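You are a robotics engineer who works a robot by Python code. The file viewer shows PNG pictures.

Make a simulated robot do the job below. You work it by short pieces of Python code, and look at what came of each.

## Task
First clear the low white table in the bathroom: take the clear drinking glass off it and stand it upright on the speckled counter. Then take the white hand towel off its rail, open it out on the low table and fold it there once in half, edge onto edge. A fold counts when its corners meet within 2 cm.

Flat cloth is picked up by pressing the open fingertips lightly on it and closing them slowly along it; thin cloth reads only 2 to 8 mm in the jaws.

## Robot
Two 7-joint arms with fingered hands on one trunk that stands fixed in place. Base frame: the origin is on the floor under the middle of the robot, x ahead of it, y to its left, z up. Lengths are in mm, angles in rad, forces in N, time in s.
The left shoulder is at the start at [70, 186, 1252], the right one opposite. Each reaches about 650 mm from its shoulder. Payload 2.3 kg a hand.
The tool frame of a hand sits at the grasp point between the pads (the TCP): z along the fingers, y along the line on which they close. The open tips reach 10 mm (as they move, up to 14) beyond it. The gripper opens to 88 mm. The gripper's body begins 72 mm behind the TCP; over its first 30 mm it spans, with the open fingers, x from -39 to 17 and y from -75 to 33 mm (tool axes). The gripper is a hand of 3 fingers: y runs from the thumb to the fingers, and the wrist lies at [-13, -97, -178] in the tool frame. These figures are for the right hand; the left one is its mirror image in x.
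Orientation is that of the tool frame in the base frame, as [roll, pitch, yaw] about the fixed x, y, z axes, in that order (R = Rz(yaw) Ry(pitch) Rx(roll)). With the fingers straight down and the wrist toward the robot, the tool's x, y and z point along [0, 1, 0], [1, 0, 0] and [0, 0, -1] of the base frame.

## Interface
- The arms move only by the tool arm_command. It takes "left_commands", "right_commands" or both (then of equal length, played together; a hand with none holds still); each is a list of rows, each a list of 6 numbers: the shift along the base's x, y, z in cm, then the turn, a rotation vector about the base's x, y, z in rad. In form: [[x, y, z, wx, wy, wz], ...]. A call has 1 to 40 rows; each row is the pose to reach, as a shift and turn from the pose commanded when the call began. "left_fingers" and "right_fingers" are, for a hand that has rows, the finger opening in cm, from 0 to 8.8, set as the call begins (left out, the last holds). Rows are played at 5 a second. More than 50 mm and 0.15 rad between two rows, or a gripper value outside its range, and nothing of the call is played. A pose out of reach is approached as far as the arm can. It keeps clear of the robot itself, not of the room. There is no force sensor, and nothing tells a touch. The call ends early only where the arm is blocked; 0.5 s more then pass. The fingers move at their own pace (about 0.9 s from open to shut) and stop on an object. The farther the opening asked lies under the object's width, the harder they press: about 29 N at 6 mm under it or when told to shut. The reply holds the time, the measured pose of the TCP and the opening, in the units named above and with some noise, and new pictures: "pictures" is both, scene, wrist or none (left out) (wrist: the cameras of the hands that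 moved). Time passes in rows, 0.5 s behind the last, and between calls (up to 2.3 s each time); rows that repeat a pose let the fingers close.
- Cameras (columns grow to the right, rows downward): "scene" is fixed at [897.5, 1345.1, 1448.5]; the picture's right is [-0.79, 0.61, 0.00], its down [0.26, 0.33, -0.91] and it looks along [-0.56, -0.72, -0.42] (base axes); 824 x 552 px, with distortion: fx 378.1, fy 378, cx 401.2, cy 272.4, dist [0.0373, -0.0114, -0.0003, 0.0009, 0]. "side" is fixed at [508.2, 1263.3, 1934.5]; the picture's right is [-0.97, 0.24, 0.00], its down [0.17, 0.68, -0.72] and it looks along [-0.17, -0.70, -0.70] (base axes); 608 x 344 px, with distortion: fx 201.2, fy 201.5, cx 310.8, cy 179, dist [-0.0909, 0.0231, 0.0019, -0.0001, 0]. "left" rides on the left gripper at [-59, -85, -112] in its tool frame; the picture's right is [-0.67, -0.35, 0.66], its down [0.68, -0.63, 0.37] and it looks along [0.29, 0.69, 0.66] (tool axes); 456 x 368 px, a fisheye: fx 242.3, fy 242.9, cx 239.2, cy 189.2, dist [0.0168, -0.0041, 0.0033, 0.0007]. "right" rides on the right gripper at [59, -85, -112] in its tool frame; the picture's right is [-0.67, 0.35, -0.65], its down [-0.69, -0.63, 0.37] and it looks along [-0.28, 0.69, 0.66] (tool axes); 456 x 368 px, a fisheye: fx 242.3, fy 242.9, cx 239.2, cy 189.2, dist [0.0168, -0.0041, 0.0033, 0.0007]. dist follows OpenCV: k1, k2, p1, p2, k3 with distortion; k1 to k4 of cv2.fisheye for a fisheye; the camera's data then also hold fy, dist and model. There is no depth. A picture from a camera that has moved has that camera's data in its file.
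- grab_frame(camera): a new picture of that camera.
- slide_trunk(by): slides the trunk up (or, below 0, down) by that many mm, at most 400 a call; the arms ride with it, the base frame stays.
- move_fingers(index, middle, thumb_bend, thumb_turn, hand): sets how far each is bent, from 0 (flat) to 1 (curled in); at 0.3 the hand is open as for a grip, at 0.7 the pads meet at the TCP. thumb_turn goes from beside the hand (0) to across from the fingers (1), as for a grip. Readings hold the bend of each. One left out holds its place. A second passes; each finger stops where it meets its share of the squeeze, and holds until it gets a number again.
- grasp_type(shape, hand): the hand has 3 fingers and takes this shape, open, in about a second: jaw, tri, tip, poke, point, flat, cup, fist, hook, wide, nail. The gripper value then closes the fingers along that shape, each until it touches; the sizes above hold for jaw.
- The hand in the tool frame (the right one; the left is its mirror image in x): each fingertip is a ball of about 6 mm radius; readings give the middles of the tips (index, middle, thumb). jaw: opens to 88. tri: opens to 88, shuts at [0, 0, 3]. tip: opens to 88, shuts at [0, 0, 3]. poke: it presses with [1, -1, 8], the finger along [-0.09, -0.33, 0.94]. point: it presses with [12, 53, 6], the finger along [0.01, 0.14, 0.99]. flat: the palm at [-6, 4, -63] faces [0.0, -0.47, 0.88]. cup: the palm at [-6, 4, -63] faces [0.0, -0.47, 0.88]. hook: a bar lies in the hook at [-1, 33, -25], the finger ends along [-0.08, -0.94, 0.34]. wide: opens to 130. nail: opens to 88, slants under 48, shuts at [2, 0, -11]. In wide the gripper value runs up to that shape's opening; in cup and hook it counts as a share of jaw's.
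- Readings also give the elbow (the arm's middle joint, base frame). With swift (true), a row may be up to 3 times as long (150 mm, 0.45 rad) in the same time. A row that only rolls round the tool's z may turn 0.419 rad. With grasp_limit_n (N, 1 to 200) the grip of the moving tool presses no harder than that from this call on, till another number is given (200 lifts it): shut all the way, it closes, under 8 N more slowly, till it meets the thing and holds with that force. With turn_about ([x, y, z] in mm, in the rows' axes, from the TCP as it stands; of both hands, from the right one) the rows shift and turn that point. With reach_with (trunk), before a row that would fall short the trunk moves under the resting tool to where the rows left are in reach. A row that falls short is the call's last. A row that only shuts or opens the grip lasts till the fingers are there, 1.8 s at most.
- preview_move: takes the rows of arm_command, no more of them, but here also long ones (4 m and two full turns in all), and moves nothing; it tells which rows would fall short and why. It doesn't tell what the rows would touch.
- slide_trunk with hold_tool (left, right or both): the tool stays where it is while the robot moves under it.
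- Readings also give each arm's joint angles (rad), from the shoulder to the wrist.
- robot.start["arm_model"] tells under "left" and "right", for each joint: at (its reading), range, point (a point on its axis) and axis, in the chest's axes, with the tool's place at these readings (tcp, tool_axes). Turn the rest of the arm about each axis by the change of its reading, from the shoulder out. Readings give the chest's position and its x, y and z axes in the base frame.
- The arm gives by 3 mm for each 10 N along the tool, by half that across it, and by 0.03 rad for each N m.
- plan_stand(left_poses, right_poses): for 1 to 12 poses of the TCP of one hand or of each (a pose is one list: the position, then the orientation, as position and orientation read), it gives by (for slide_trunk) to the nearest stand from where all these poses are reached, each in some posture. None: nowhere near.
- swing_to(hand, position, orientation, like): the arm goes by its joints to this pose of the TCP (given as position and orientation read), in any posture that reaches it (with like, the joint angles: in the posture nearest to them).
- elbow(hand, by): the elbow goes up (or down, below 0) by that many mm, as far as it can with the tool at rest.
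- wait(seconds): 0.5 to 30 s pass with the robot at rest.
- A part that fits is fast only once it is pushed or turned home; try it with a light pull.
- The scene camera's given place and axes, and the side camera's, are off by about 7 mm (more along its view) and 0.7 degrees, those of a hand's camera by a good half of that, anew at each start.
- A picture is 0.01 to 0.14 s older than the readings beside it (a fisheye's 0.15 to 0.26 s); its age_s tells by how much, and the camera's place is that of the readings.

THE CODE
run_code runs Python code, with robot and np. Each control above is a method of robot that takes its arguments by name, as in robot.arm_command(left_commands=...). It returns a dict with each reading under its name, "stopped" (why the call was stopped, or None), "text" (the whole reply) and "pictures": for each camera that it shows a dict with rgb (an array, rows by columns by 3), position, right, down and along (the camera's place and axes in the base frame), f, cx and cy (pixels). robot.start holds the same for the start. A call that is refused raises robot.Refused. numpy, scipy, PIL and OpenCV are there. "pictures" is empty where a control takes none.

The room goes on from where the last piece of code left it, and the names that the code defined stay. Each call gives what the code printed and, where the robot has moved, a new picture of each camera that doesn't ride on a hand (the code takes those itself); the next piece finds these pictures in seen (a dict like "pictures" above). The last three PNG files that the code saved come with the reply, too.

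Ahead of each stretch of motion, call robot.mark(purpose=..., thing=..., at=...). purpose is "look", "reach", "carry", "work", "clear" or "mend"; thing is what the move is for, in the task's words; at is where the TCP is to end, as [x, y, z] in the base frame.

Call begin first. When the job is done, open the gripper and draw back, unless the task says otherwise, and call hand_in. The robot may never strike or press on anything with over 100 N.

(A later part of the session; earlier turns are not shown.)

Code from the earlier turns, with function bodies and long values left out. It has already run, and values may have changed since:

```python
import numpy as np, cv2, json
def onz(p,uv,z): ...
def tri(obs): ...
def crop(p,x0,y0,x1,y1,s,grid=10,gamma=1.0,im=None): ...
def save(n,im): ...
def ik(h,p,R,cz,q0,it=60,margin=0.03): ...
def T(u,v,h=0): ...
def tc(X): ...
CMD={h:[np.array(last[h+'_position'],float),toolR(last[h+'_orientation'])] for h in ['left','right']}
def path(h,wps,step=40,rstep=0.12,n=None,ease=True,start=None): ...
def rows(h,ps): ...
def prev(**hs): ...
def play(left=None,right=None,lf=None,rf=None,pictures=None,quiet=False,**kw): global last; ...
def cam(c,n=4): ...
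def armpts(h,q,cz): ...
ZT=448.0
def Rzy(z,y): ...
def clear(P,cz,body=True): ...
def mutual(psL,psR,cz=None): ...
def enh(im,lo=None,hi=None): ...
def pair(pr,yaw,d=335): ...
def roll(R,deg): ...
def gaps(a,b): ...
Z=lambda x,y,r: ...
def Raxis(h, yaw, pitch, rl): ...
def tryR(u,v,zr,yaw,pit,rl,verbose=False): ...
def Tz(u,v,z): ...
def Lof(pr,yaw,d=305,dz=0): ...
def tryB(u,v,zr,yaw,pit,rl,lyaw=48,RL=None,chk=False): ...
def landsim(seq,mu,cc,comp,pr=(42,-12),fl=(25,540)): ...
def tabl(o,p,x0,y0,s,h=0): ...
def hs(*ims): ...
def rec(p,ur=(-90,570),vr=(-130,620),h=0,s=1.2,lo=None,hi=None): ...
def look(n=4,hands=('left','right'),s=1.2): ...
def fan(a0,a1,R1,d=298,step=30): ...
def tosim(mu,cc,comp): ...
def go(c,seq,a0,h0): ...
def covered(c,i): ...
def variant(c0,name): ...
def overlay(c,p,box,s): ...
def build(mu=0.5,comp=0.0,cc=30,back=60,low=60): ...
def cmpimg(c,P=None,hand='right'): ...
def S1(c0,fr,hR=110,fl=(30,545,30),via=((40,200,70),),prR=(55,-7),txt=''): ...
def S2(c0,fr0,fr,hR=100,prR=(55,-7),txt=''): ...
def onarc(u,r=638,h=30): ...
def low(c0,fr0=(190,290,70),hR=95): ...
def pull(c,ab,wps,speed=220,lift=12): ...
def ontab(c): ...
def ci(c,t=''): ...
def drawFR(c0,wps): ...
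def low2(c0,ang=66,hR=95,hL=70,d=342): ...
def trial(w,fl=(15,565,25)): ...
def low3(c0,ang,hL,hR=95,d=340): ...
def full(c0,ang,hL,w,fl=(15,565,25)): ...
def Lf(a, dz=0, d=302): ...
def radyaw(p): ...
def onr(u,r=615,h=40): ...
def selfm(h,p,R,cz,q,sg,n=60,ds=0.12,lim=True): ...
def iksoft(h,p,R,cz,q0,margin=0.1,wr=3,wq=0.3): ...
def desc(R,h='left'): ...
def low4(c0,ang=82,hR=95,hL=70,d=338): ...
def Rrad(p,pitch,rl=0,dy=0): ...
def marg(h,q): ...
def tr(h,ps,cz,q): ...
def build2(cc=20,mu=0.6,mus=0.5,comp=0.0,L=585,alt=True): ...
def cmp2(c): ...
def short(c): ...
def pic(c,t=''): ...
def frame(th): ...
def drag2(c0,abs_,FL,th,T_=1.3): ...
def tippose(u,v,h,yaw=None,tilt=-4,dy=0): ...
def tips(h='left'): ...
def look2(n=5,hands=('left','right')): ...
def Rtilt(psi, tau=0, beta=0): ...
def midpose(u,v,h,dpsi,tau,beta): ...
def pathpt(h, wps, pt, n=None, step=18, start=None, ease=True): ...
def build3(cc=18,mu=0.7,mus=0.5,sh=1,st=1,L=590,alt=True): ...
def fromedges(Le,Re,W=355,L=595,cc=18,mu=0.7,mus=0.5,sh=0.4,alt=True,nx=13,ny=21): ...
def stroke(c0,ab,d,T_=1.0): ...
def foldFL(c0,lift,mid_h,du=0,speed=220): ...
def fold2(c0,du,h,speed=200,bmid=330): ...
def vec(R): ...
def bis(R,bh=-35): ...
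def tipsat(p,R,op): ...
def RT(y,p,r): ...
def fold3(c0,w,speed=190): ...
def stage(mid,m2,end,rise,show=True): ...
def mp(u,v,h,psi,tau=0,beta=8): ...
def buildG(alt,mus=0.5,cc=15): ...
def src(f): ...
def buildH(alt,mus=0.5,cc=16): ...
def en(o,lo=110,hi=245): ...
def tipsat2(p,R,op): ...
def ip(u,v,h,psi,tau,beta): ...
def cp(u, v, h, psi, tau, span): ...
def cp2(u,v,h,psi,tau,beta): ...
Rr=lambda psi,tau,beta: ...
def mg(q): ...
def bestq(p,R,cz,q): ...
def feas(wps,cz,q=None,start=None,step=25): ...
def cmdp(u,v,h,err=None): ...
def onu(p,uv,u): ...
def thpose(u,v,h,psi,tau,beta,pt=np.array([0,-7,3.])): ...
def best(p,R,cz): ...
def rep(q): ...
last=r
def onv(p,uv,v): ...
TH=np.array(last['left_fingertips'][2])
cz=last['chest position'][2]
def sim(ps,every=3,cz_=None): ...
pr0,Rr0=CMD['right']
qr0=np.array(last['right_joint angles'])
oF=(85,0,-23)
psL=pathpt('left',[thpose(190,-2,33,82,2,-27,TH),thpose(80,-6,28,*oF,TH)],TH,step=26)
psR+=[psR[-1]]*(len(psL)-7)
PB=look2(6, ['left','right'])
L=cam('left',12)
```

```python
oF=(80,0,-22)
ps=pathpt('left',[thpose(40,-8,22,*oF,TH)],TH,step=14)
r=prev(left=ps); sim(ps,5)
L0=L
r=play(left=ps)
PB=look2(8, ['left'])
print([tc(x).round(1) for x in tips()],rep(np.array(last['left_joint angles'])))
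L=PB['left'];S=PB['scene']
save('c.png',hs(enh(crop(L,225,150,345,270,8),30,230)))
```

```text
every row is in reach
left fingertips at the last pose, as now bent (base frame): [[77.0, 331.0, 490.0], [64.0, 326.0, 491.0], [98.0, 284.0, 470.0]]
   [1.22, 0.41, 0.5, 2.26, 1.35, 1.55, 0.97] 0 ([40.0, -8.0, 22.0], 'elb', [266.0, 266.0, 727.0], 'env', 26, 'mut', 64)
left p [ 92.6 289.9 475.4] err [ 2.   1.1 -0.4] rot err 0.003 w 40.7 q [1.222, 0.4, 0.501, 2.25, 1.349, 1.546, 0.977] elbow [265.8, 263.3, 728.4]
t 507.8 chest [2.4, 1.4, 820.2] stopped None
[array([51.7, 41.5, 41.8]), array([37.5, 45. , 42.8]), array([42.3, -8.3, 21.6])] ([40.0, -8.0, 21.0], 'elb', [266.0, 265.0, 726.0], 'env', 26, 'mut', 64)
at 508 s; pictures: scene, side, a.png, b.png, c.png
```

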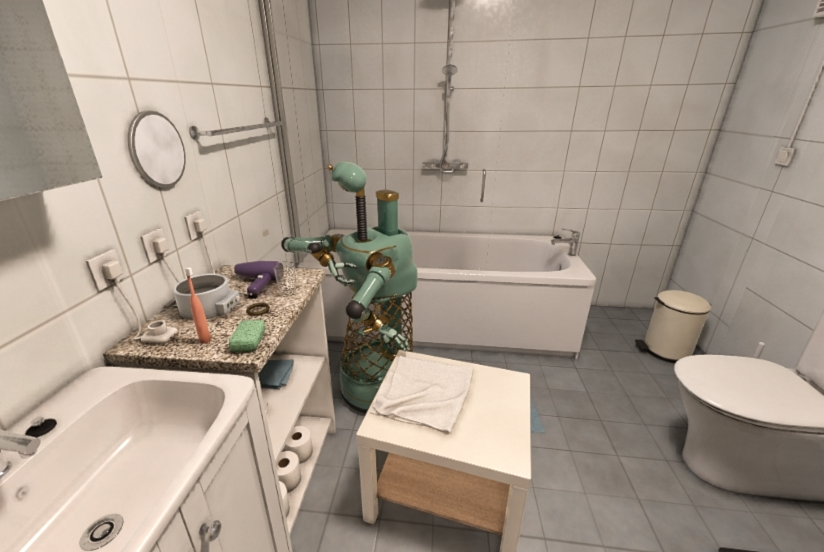

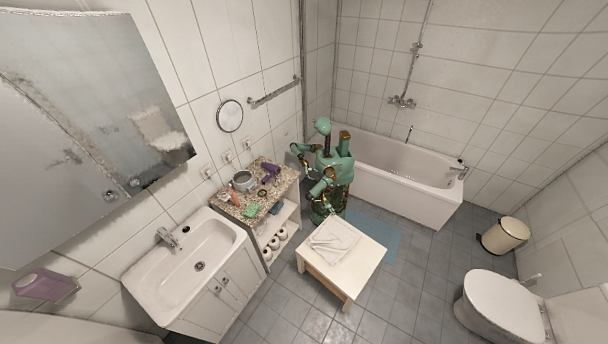

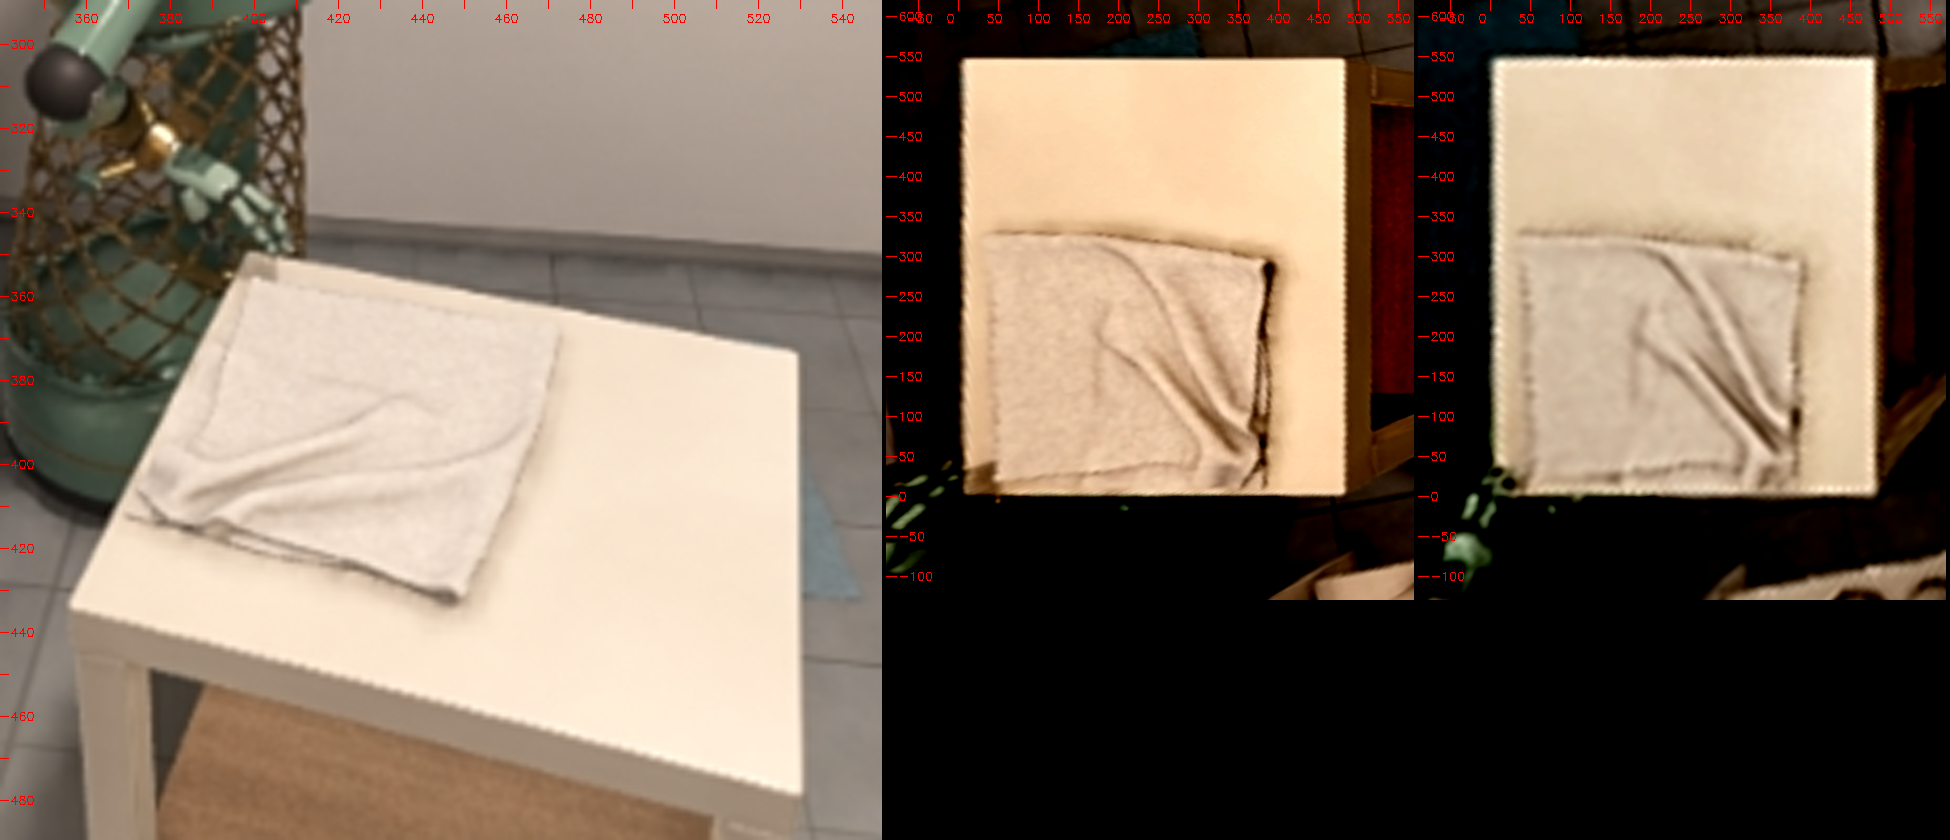

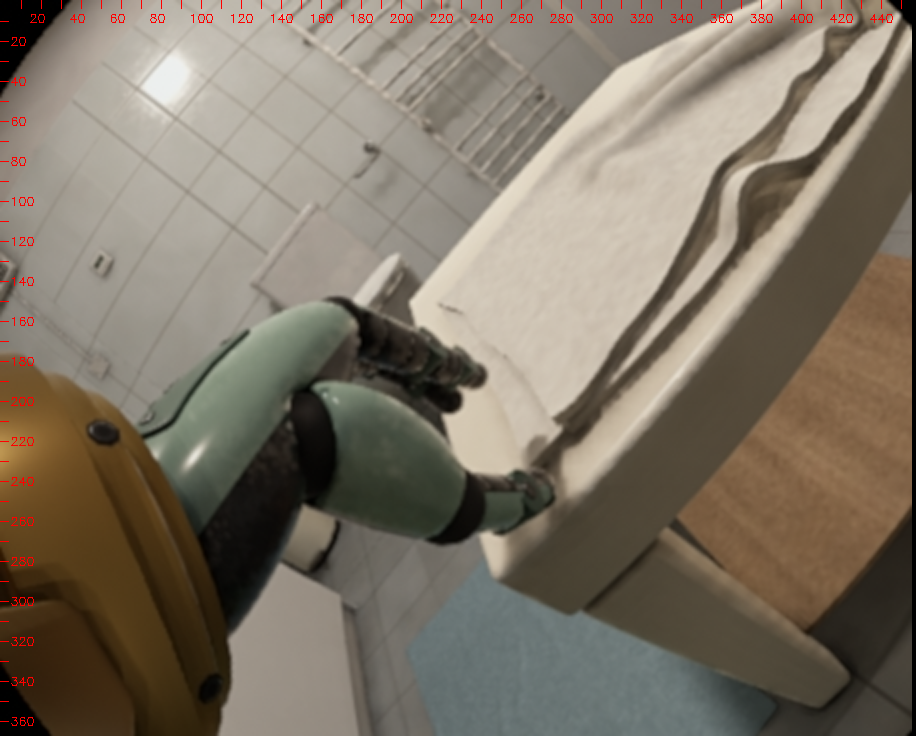

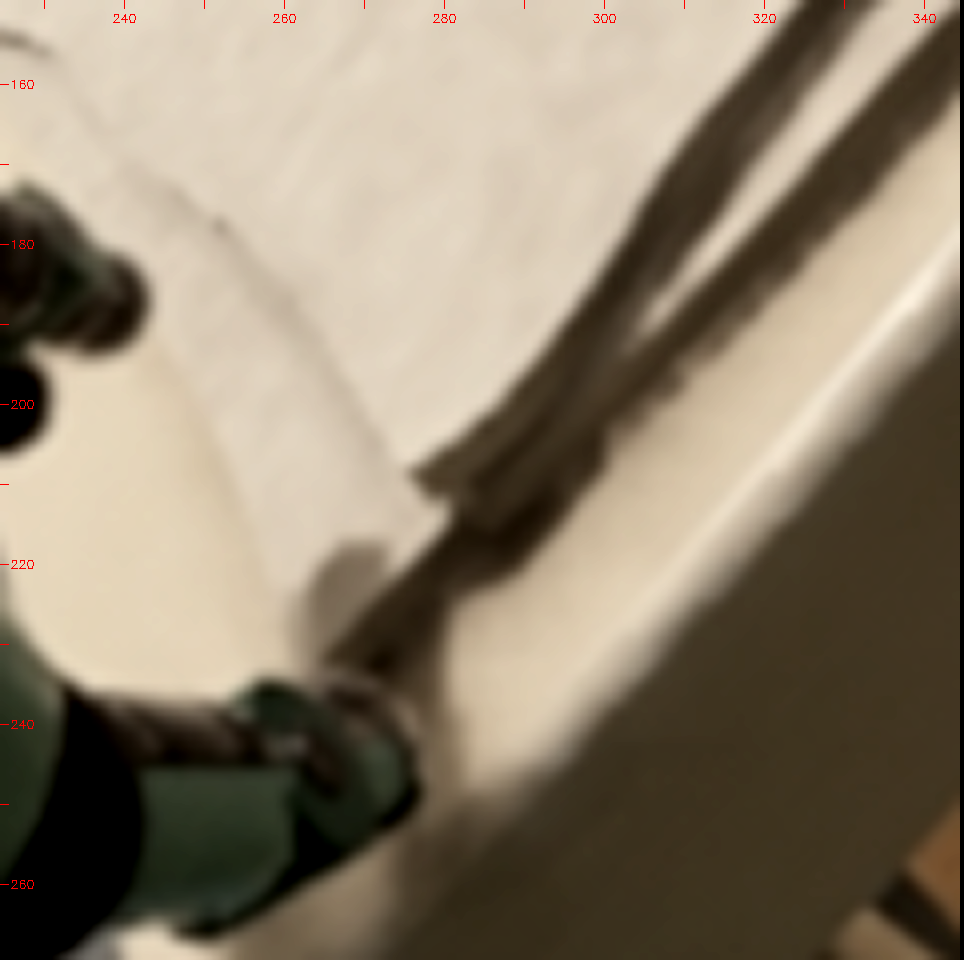

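```python
S=cam('scene',20);D=cam('side',20);L=cam('left',10)
print('cam',tc(L['position']).round(0))
X,e=tri([(L,(275.5,208.5)),(S,(399.0,355.2))]);print('FL',tc(X).round(1),e)
for nm,uv,h in [('FL',(275.5,208.5),13),('FL',(275.5,208.5),16),('FL',(275.5,208.5),19),('NL',(262,234),6),('NL',(262,234),8),('B',(247,290),0),('tbl',(290,247),0),('tbl',(330,197),0),('lownear',(275,220),6),('lownear',(305,191),6),('lownear',(330,165),6),('topnear',(290,196),14),('topnear',(303,176),12),('topnear',(324,150),11),('topleft',(262,187),11),('topleft',(251,176),11),('lowleft',(254,208),6)]:
    print(nm,h,tc(onz(L,uv,ZT+h)).round(1))
X,e=tri([(L,(262,234)),(L0,(238,268))]);print('NL',tc(X).round(1),e)
X,e=tri([(L,(247,290)),(L0,(219,318))]);print('B',tc(X).round(1),e)
save('c.png',hs(enh(crop(S,386,345,426,375,24),165,245),enh(crop(L,255,170,325,240,10),20,150)))
save('a.png',enh(crop(L,290,0,456,170,6),30,230))
```

```text
cam [  75. -129.  108.]
FL [58.7 20.7 16.6] [array([2.8, 0. ]), array([ 0.2, -0.4])]
FL 13 [56.4 29.7 13. ]
FL 16 [57.  24.7 16. ]
FL 19 [57.6 19.7 19. ]
NL 6 [33.7 30.8  6. ]
NL 8 [34.5 27.6  8. ]
B 0 [-1.1  2.   0. ]
tbl 0 [44.8  1.5  0. ]
tbl 0 [89.2  5.3  0. ]
lownear 6 [49.  30.4  6. ]
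lownear 6 [81.2 25.5  6. ]
lownear 6 [108.2  22.3   6. ]
topnear 14 [71.  24.2 14. ]
topnear 12 [88.9 32.1 12. ]
topnear 11 [115.7  34.7  11. ]
topleft 11 [59.  77.7 11. ]
topleft 11 [ 57.8 117.8  11. ]
lowleft 6 [39.5 71.5  6. ]
NL [33.7 30.7  6.4] [array([-0.3, -0.2]), array([0.3, 0.2])]
B [-1.3  2.6  0.4] [array([-0.8, -0.6]), array([0.7, 0.6])]
at 508 s; pictures: c.png, a.png
```

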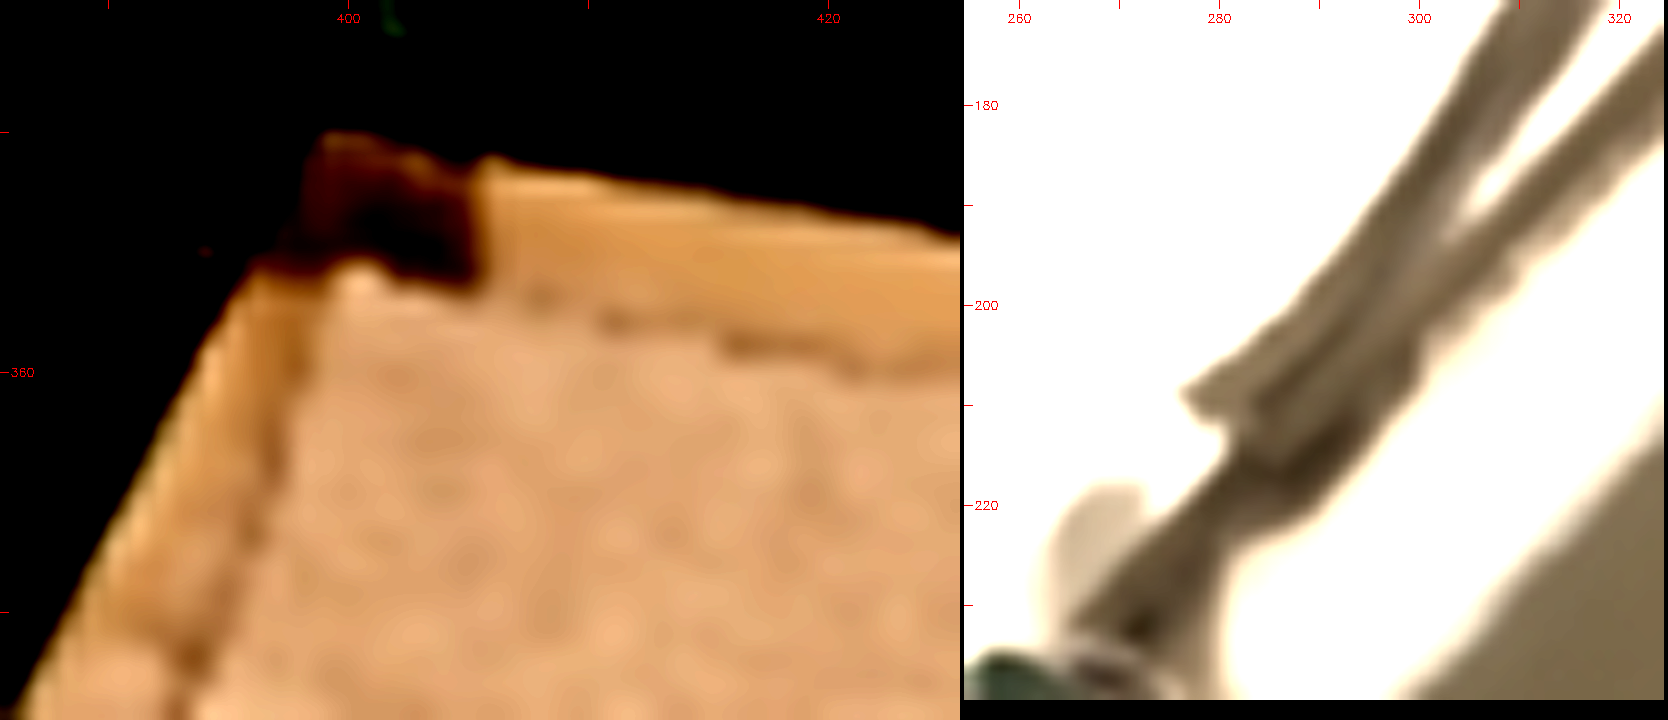

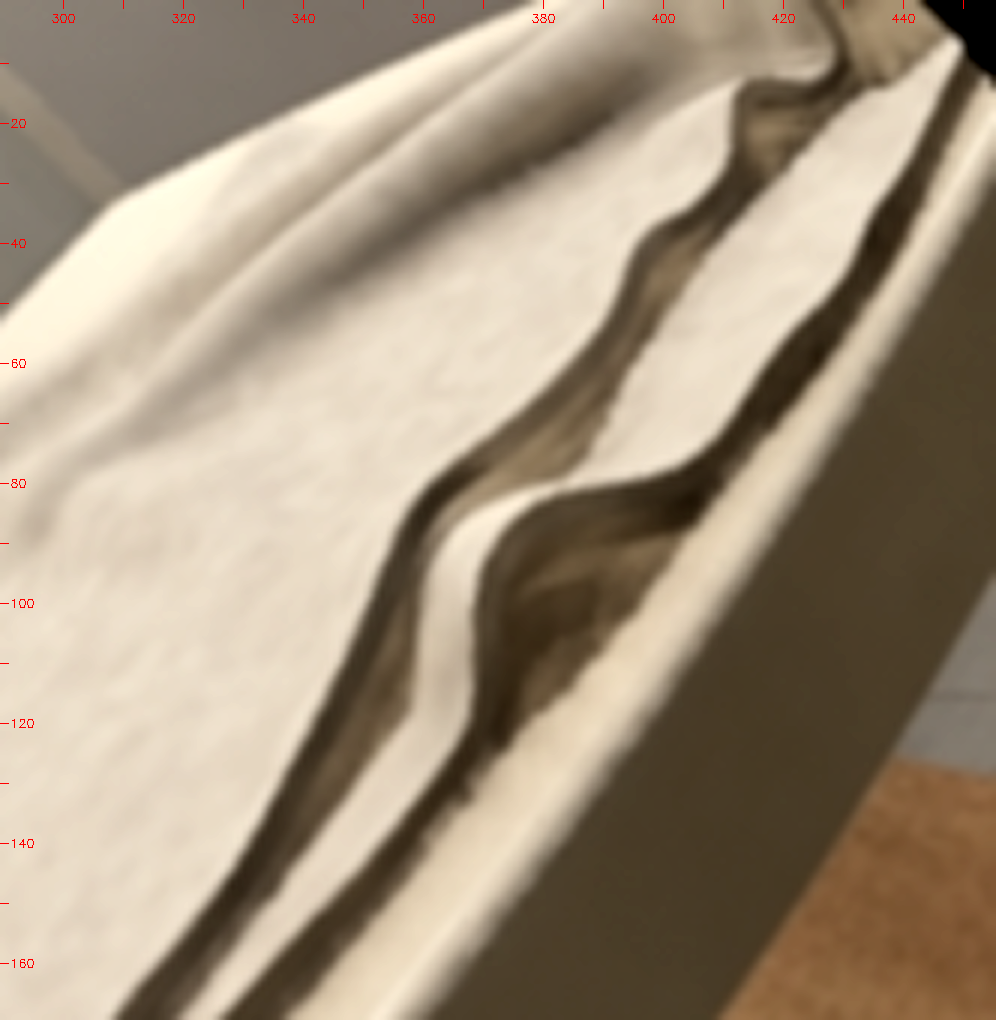

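```python
oF=(90,0,-32)
wps=[thpose(60,0,14,*oF,TH),thpose(65,10,8.2,*oF,TH),thpose(65.5,19,8.2,*oF,TH),thpose(66,25.5,12.8,*oF,TH),thpose(66,33,14,*oF,TH)]
ps=pathpt('left',wps,TH,step=7)
full=ps+pathpt('left',[thpose(55,42,60,*oF,TH),thpose(28,38,40,*oF,TH),thpose(32,36,15,*oF,TH)],TH,step=15,start=ps[-1])
r=prev(left=full); print(len(ps)); sim(full,2)
```

```text
every row is in reach
left fingertips at the last pose, as now bent (base frame): [[40.0, 354.0, 492.0], [28.0, 347.0, 492.0], [66.0, 316.0, 463.0]]
11
   [1.24, 0.42, 0.52, 2.16, 1.45, 1.54, 0.88] 0 ([49.0, -7.0, 20.0], 'elb', [266.0, 269.0, 730.0], 'env', 42, 'mut', 69)
   [1.23, 0.44, 0.54, 2.03, 1.55, 1.55, 0.78] 0 ([58.0, -3.0, 16.0], 'elb', [264.0, 272.0, 730.0], 'env', 63, 'mut', 81)
   [1.22, 0.46, 0.52, 1.96, 1.56, 1.55, 0.73] 0 ([64.0, 7.0, 9.0], 'elb', [261.0, 277.0, 727.0], 'env', 54, 'mut', 91)
   [1.22, 0.49, 0.48, 1.98, 1.52, 1.53, 0.73] 0 ([65.0, 20.0, 9.0], 'elb', [257.0, 285.0, 728.0], 'env', 47, 'mut', 95)
   [1.24, 0.53, 0.45, 2.02, 1.49, 1.52, 0.74] 0 ([66.0, 31.0, 14.0], 'elb', [255.0, 293.0, 733.0], 'env', 49, 'mut', 96)
   [1.26, 0.55, 0.44, 2.07, 1.48, 1.52, 0.76] 0 ([66.0, 34.0, 21.0], 'elb', [255.0, 296.0, 738.0], 'env', 55, 'mut', 93)
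   [1.36, 0.59, 0.42, 2.22, 1.48, 1.56, 0.82] 0 ([62.0, 37.0, 50.0], 'elb', [257.0, 306.0, 756.0], 'env', 76, 'mut', 80)
   [1.3, 0.57, 0.43, 2.28, 1.47, 1.55, 0.93] 0 ([41.0, 41.0, 54.0], 'elb', [256.0, 301.0, 745.0], 'env', 57, 'mut', 77)
   [1.18, 0.5, 0.46, 2.18, 1.47, 1.52, 0.95] 0 ([28.0, 38.0, 31.0], 'elb', [253.0, 287.0, 721.0], 'env', 44, 'mut', 86)
   [1.14, 0.49, 0.47, 2.09, 1.46, 1.51, 0.9] 0 ([32.0, 36.0, 15.0], 'elb', [251.0, 284.0, 714.0], 'env', 47, 'mut', 95)
at 508 s; pictures: scene, side
```

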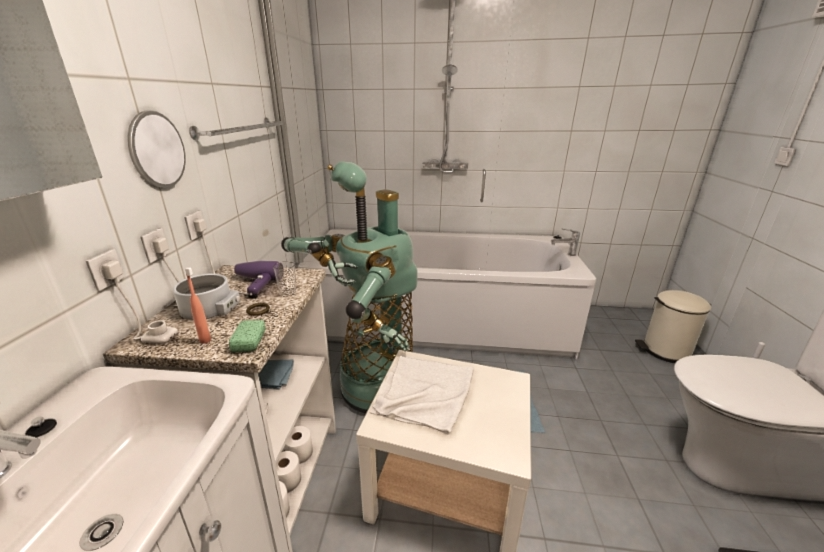

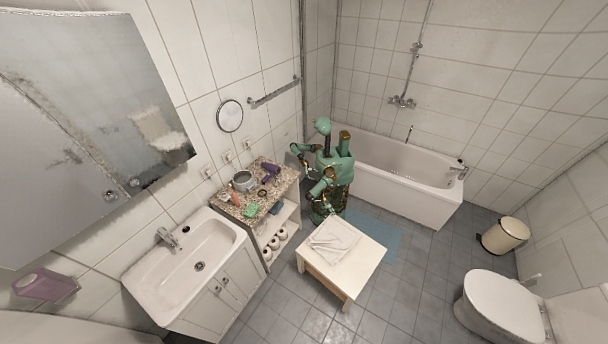

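```python
PB=look2(5,('left',))
print(tc(tips()).round(1))
for p,R in ps: print(tc(p+R@TH).round(1))
sim(ps)
```

```text
[[51.7 41.5 41.8]
 [37.5 45.  42.8]
 [42.3 -8.3 21.6]]
[43.1 -8.1 21.4]
[48.7 -7.4 19.8]
[53.7 -5.6 17.9]
[57.8 -2.6 15.6]
[61.1  1.7 12.8]
[63.7  6.9  9.1]
[65.5 13.3  8.2]
[65.6 20.2  8.5]
[66.  25.5 12.8]
[66.1 30.6 13.9]
[66. 33. 14.]
   [1.24, 0.43, 0.53, 2.1, 1.5, 1.55, 0.83] 0 ([54.0, -6.0, 18.0], 'elb', [266.0, 271.0, 731.0], 'env', 53, 'mut', 74)
   [1.22, 0.46, 0.52, 1.96, 1.56, 1.55, 0.73] 0 ([64.0, 7.0, 9.0], 'elb', [261.0, 277.0, 727.0], 'env', 54, 'mut', 91)
   [1.23, 0.51, 0.47, 2.01, 1.5, 1.52, 0.74] 0 ([66.0, 26.0, 13.0], 'elb', [257.0, 289.0, 731.0], 'env', 49, 'mut', 95)
   [1.24, 0.53, 0.45, 2.03, 1.48, 1.51, 0.74] 0 ([66.0, 33.0, 14.0], 'elb', [255.0, 294.0, 733.0], 'env', 48, 'mut', 97)
at 508 s; pictures: a.png, b.png
```

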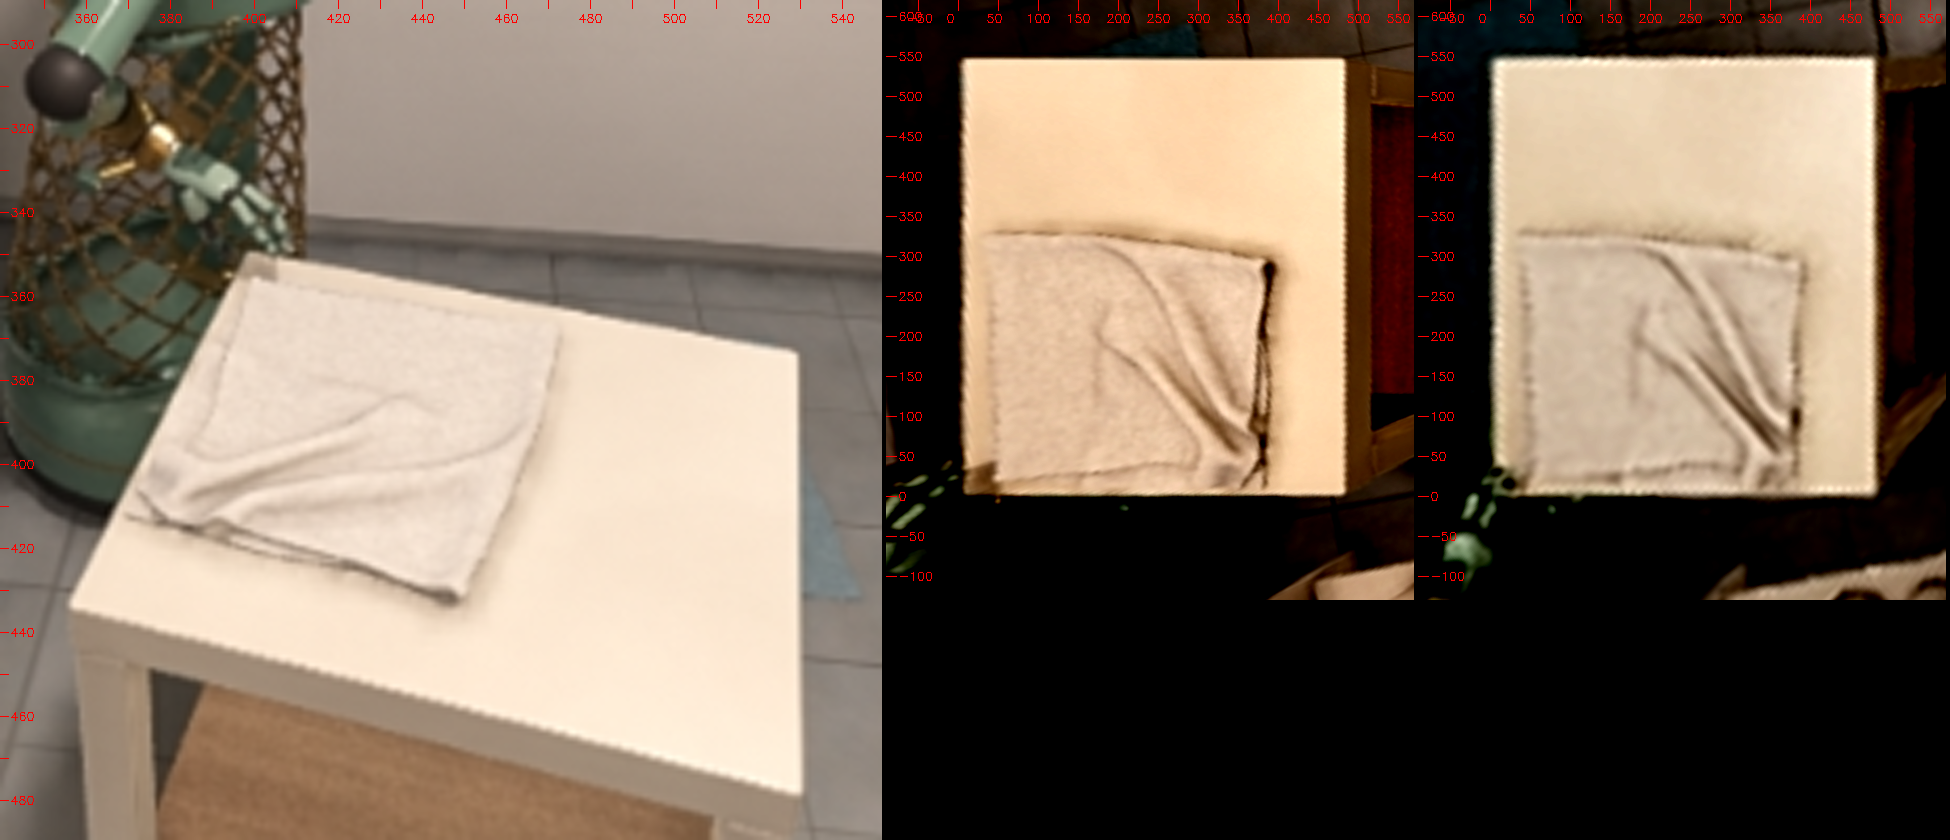

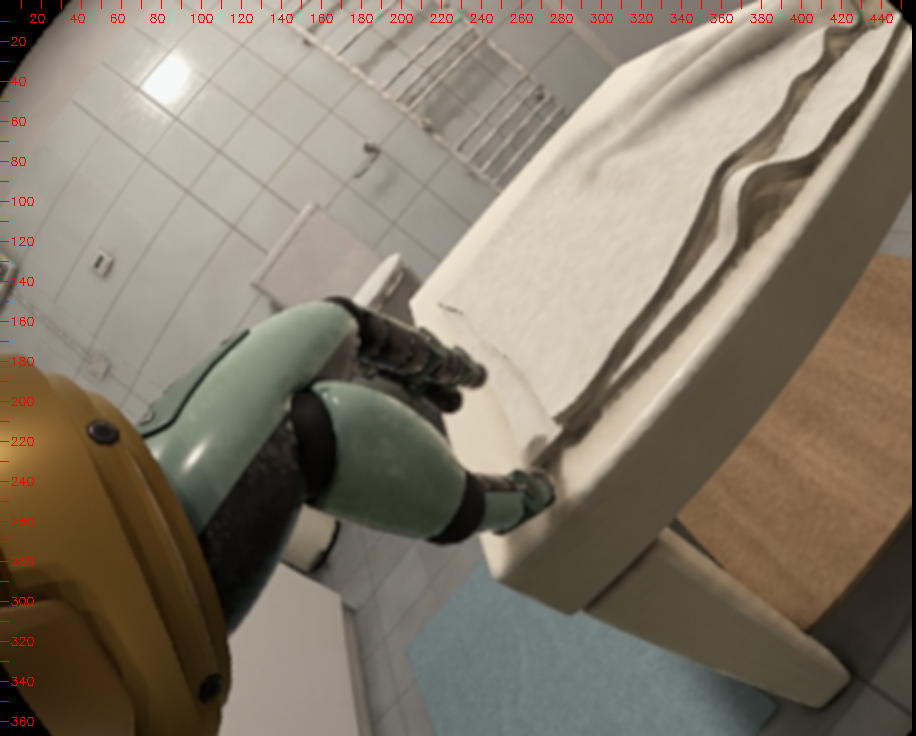

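```python
robot.mark(purpose='reach',thing='left corner of the hand towel, top layer',at=(ps[-1][0]).round().tolist())
psF=ps
play(left=psF[:8])
print(tc(tips()).round(1))
PB=look2(4,('left',))
save('c.png',crop(PB['left'],200,150,340,290,6))
```

```text
left p [ 95.8 325.6 463.8] err [0.3 1.3 0.3] rot err 0.005 w 41.1 q [1.218, 0.49, 0.478, 1.981, 1.513, 1.518, 0.733] elbow [253.6, 284.4, 727.8]
t 509.9 chest [2.4, 1.7, 820.2] stopped None
[[67.3 67.5 37.3]
 [52.7 68.4 38.5]
 [64.3 19.3  9.8]]
at 510 s; pictures: scene, side, a.png, b.png, c.png
```

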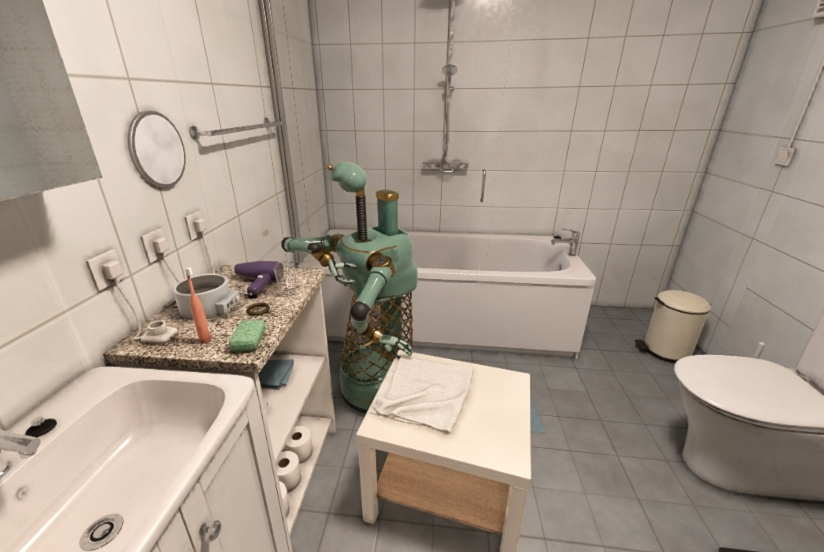

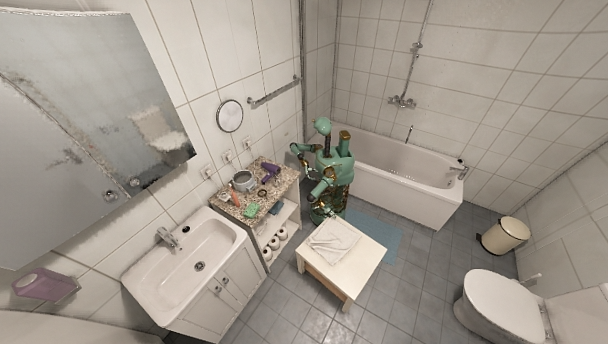

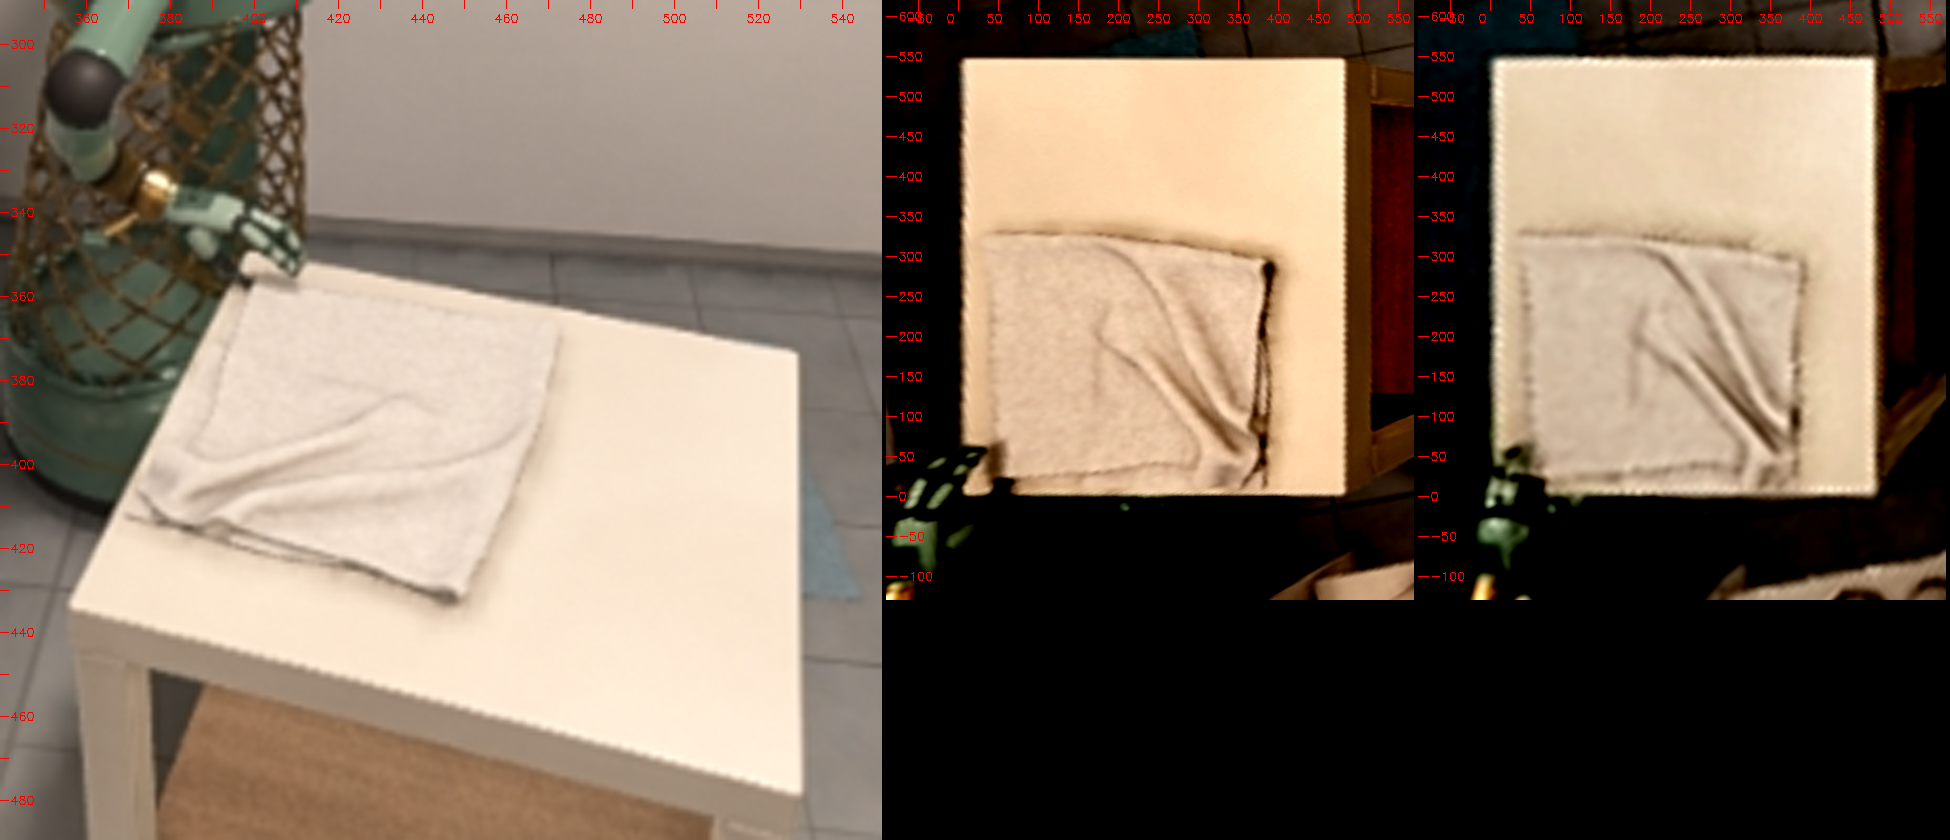

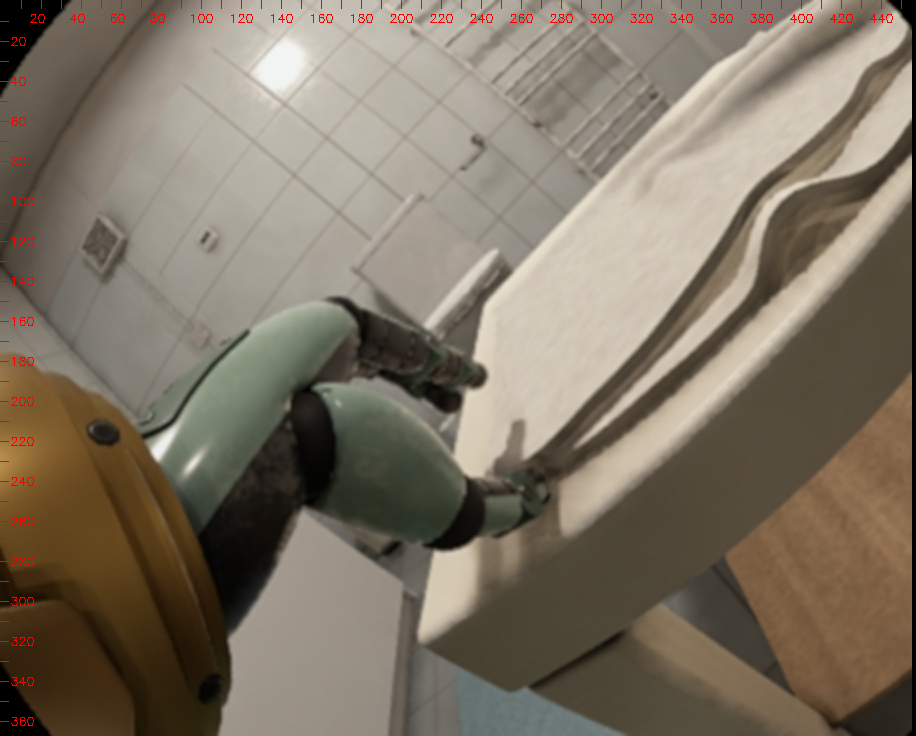

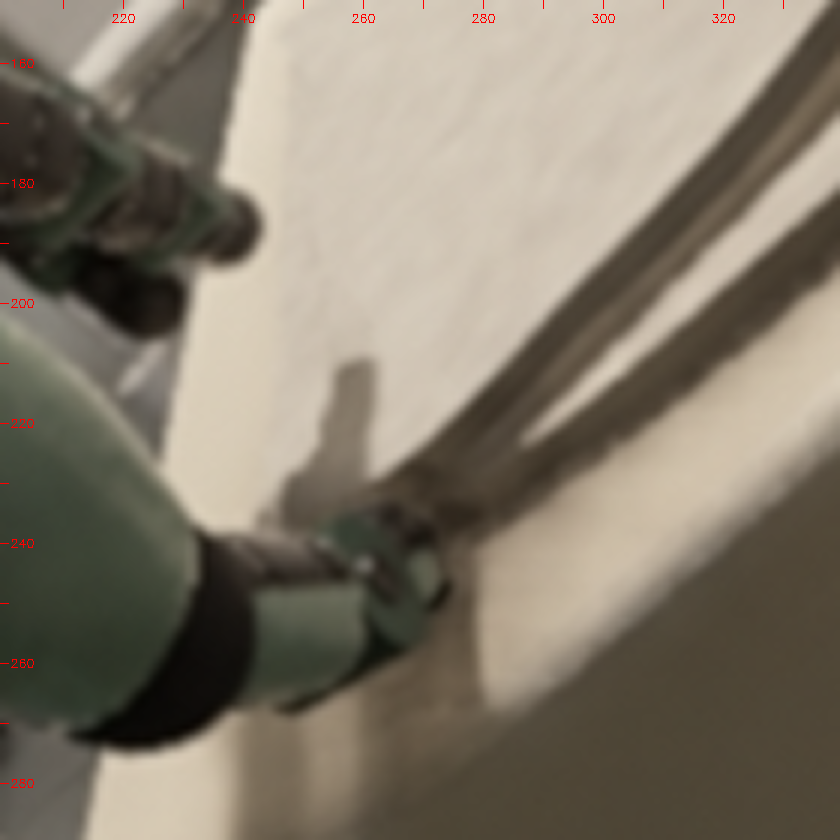

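```python
oF=(90,0,-32)
ps=pathpt('left',[thpose(66,25.5,12.0,*oF,TH),thpose(66,34,13.5,*oF,TH)],TH,n=4)
play(left=ps)
print(tc(tips()).round(1))
PB=look2(4,('left',))
save('c.png',crop(PB['left'],200,150,340,290,6))
```

```text
left p [ 87.8 336.5 468.5] err [-0.2  0.6  0. ] rot err 0.006 w 41.1 q [1.236, 0.532, 0.438, 2.028, 1.473, 1.503, 0.747] elbow [253.3, 295.7, 731.6]
t 511.0 chest [2.4, 1.7, 820.2] stopped None
[[66.9 81.  42.1]
 [52.3 81.9 43.3]
 [66.2 34.8 12.5]]
at 511 s; pictures: scene, side, a.png, b.png, c.png
```

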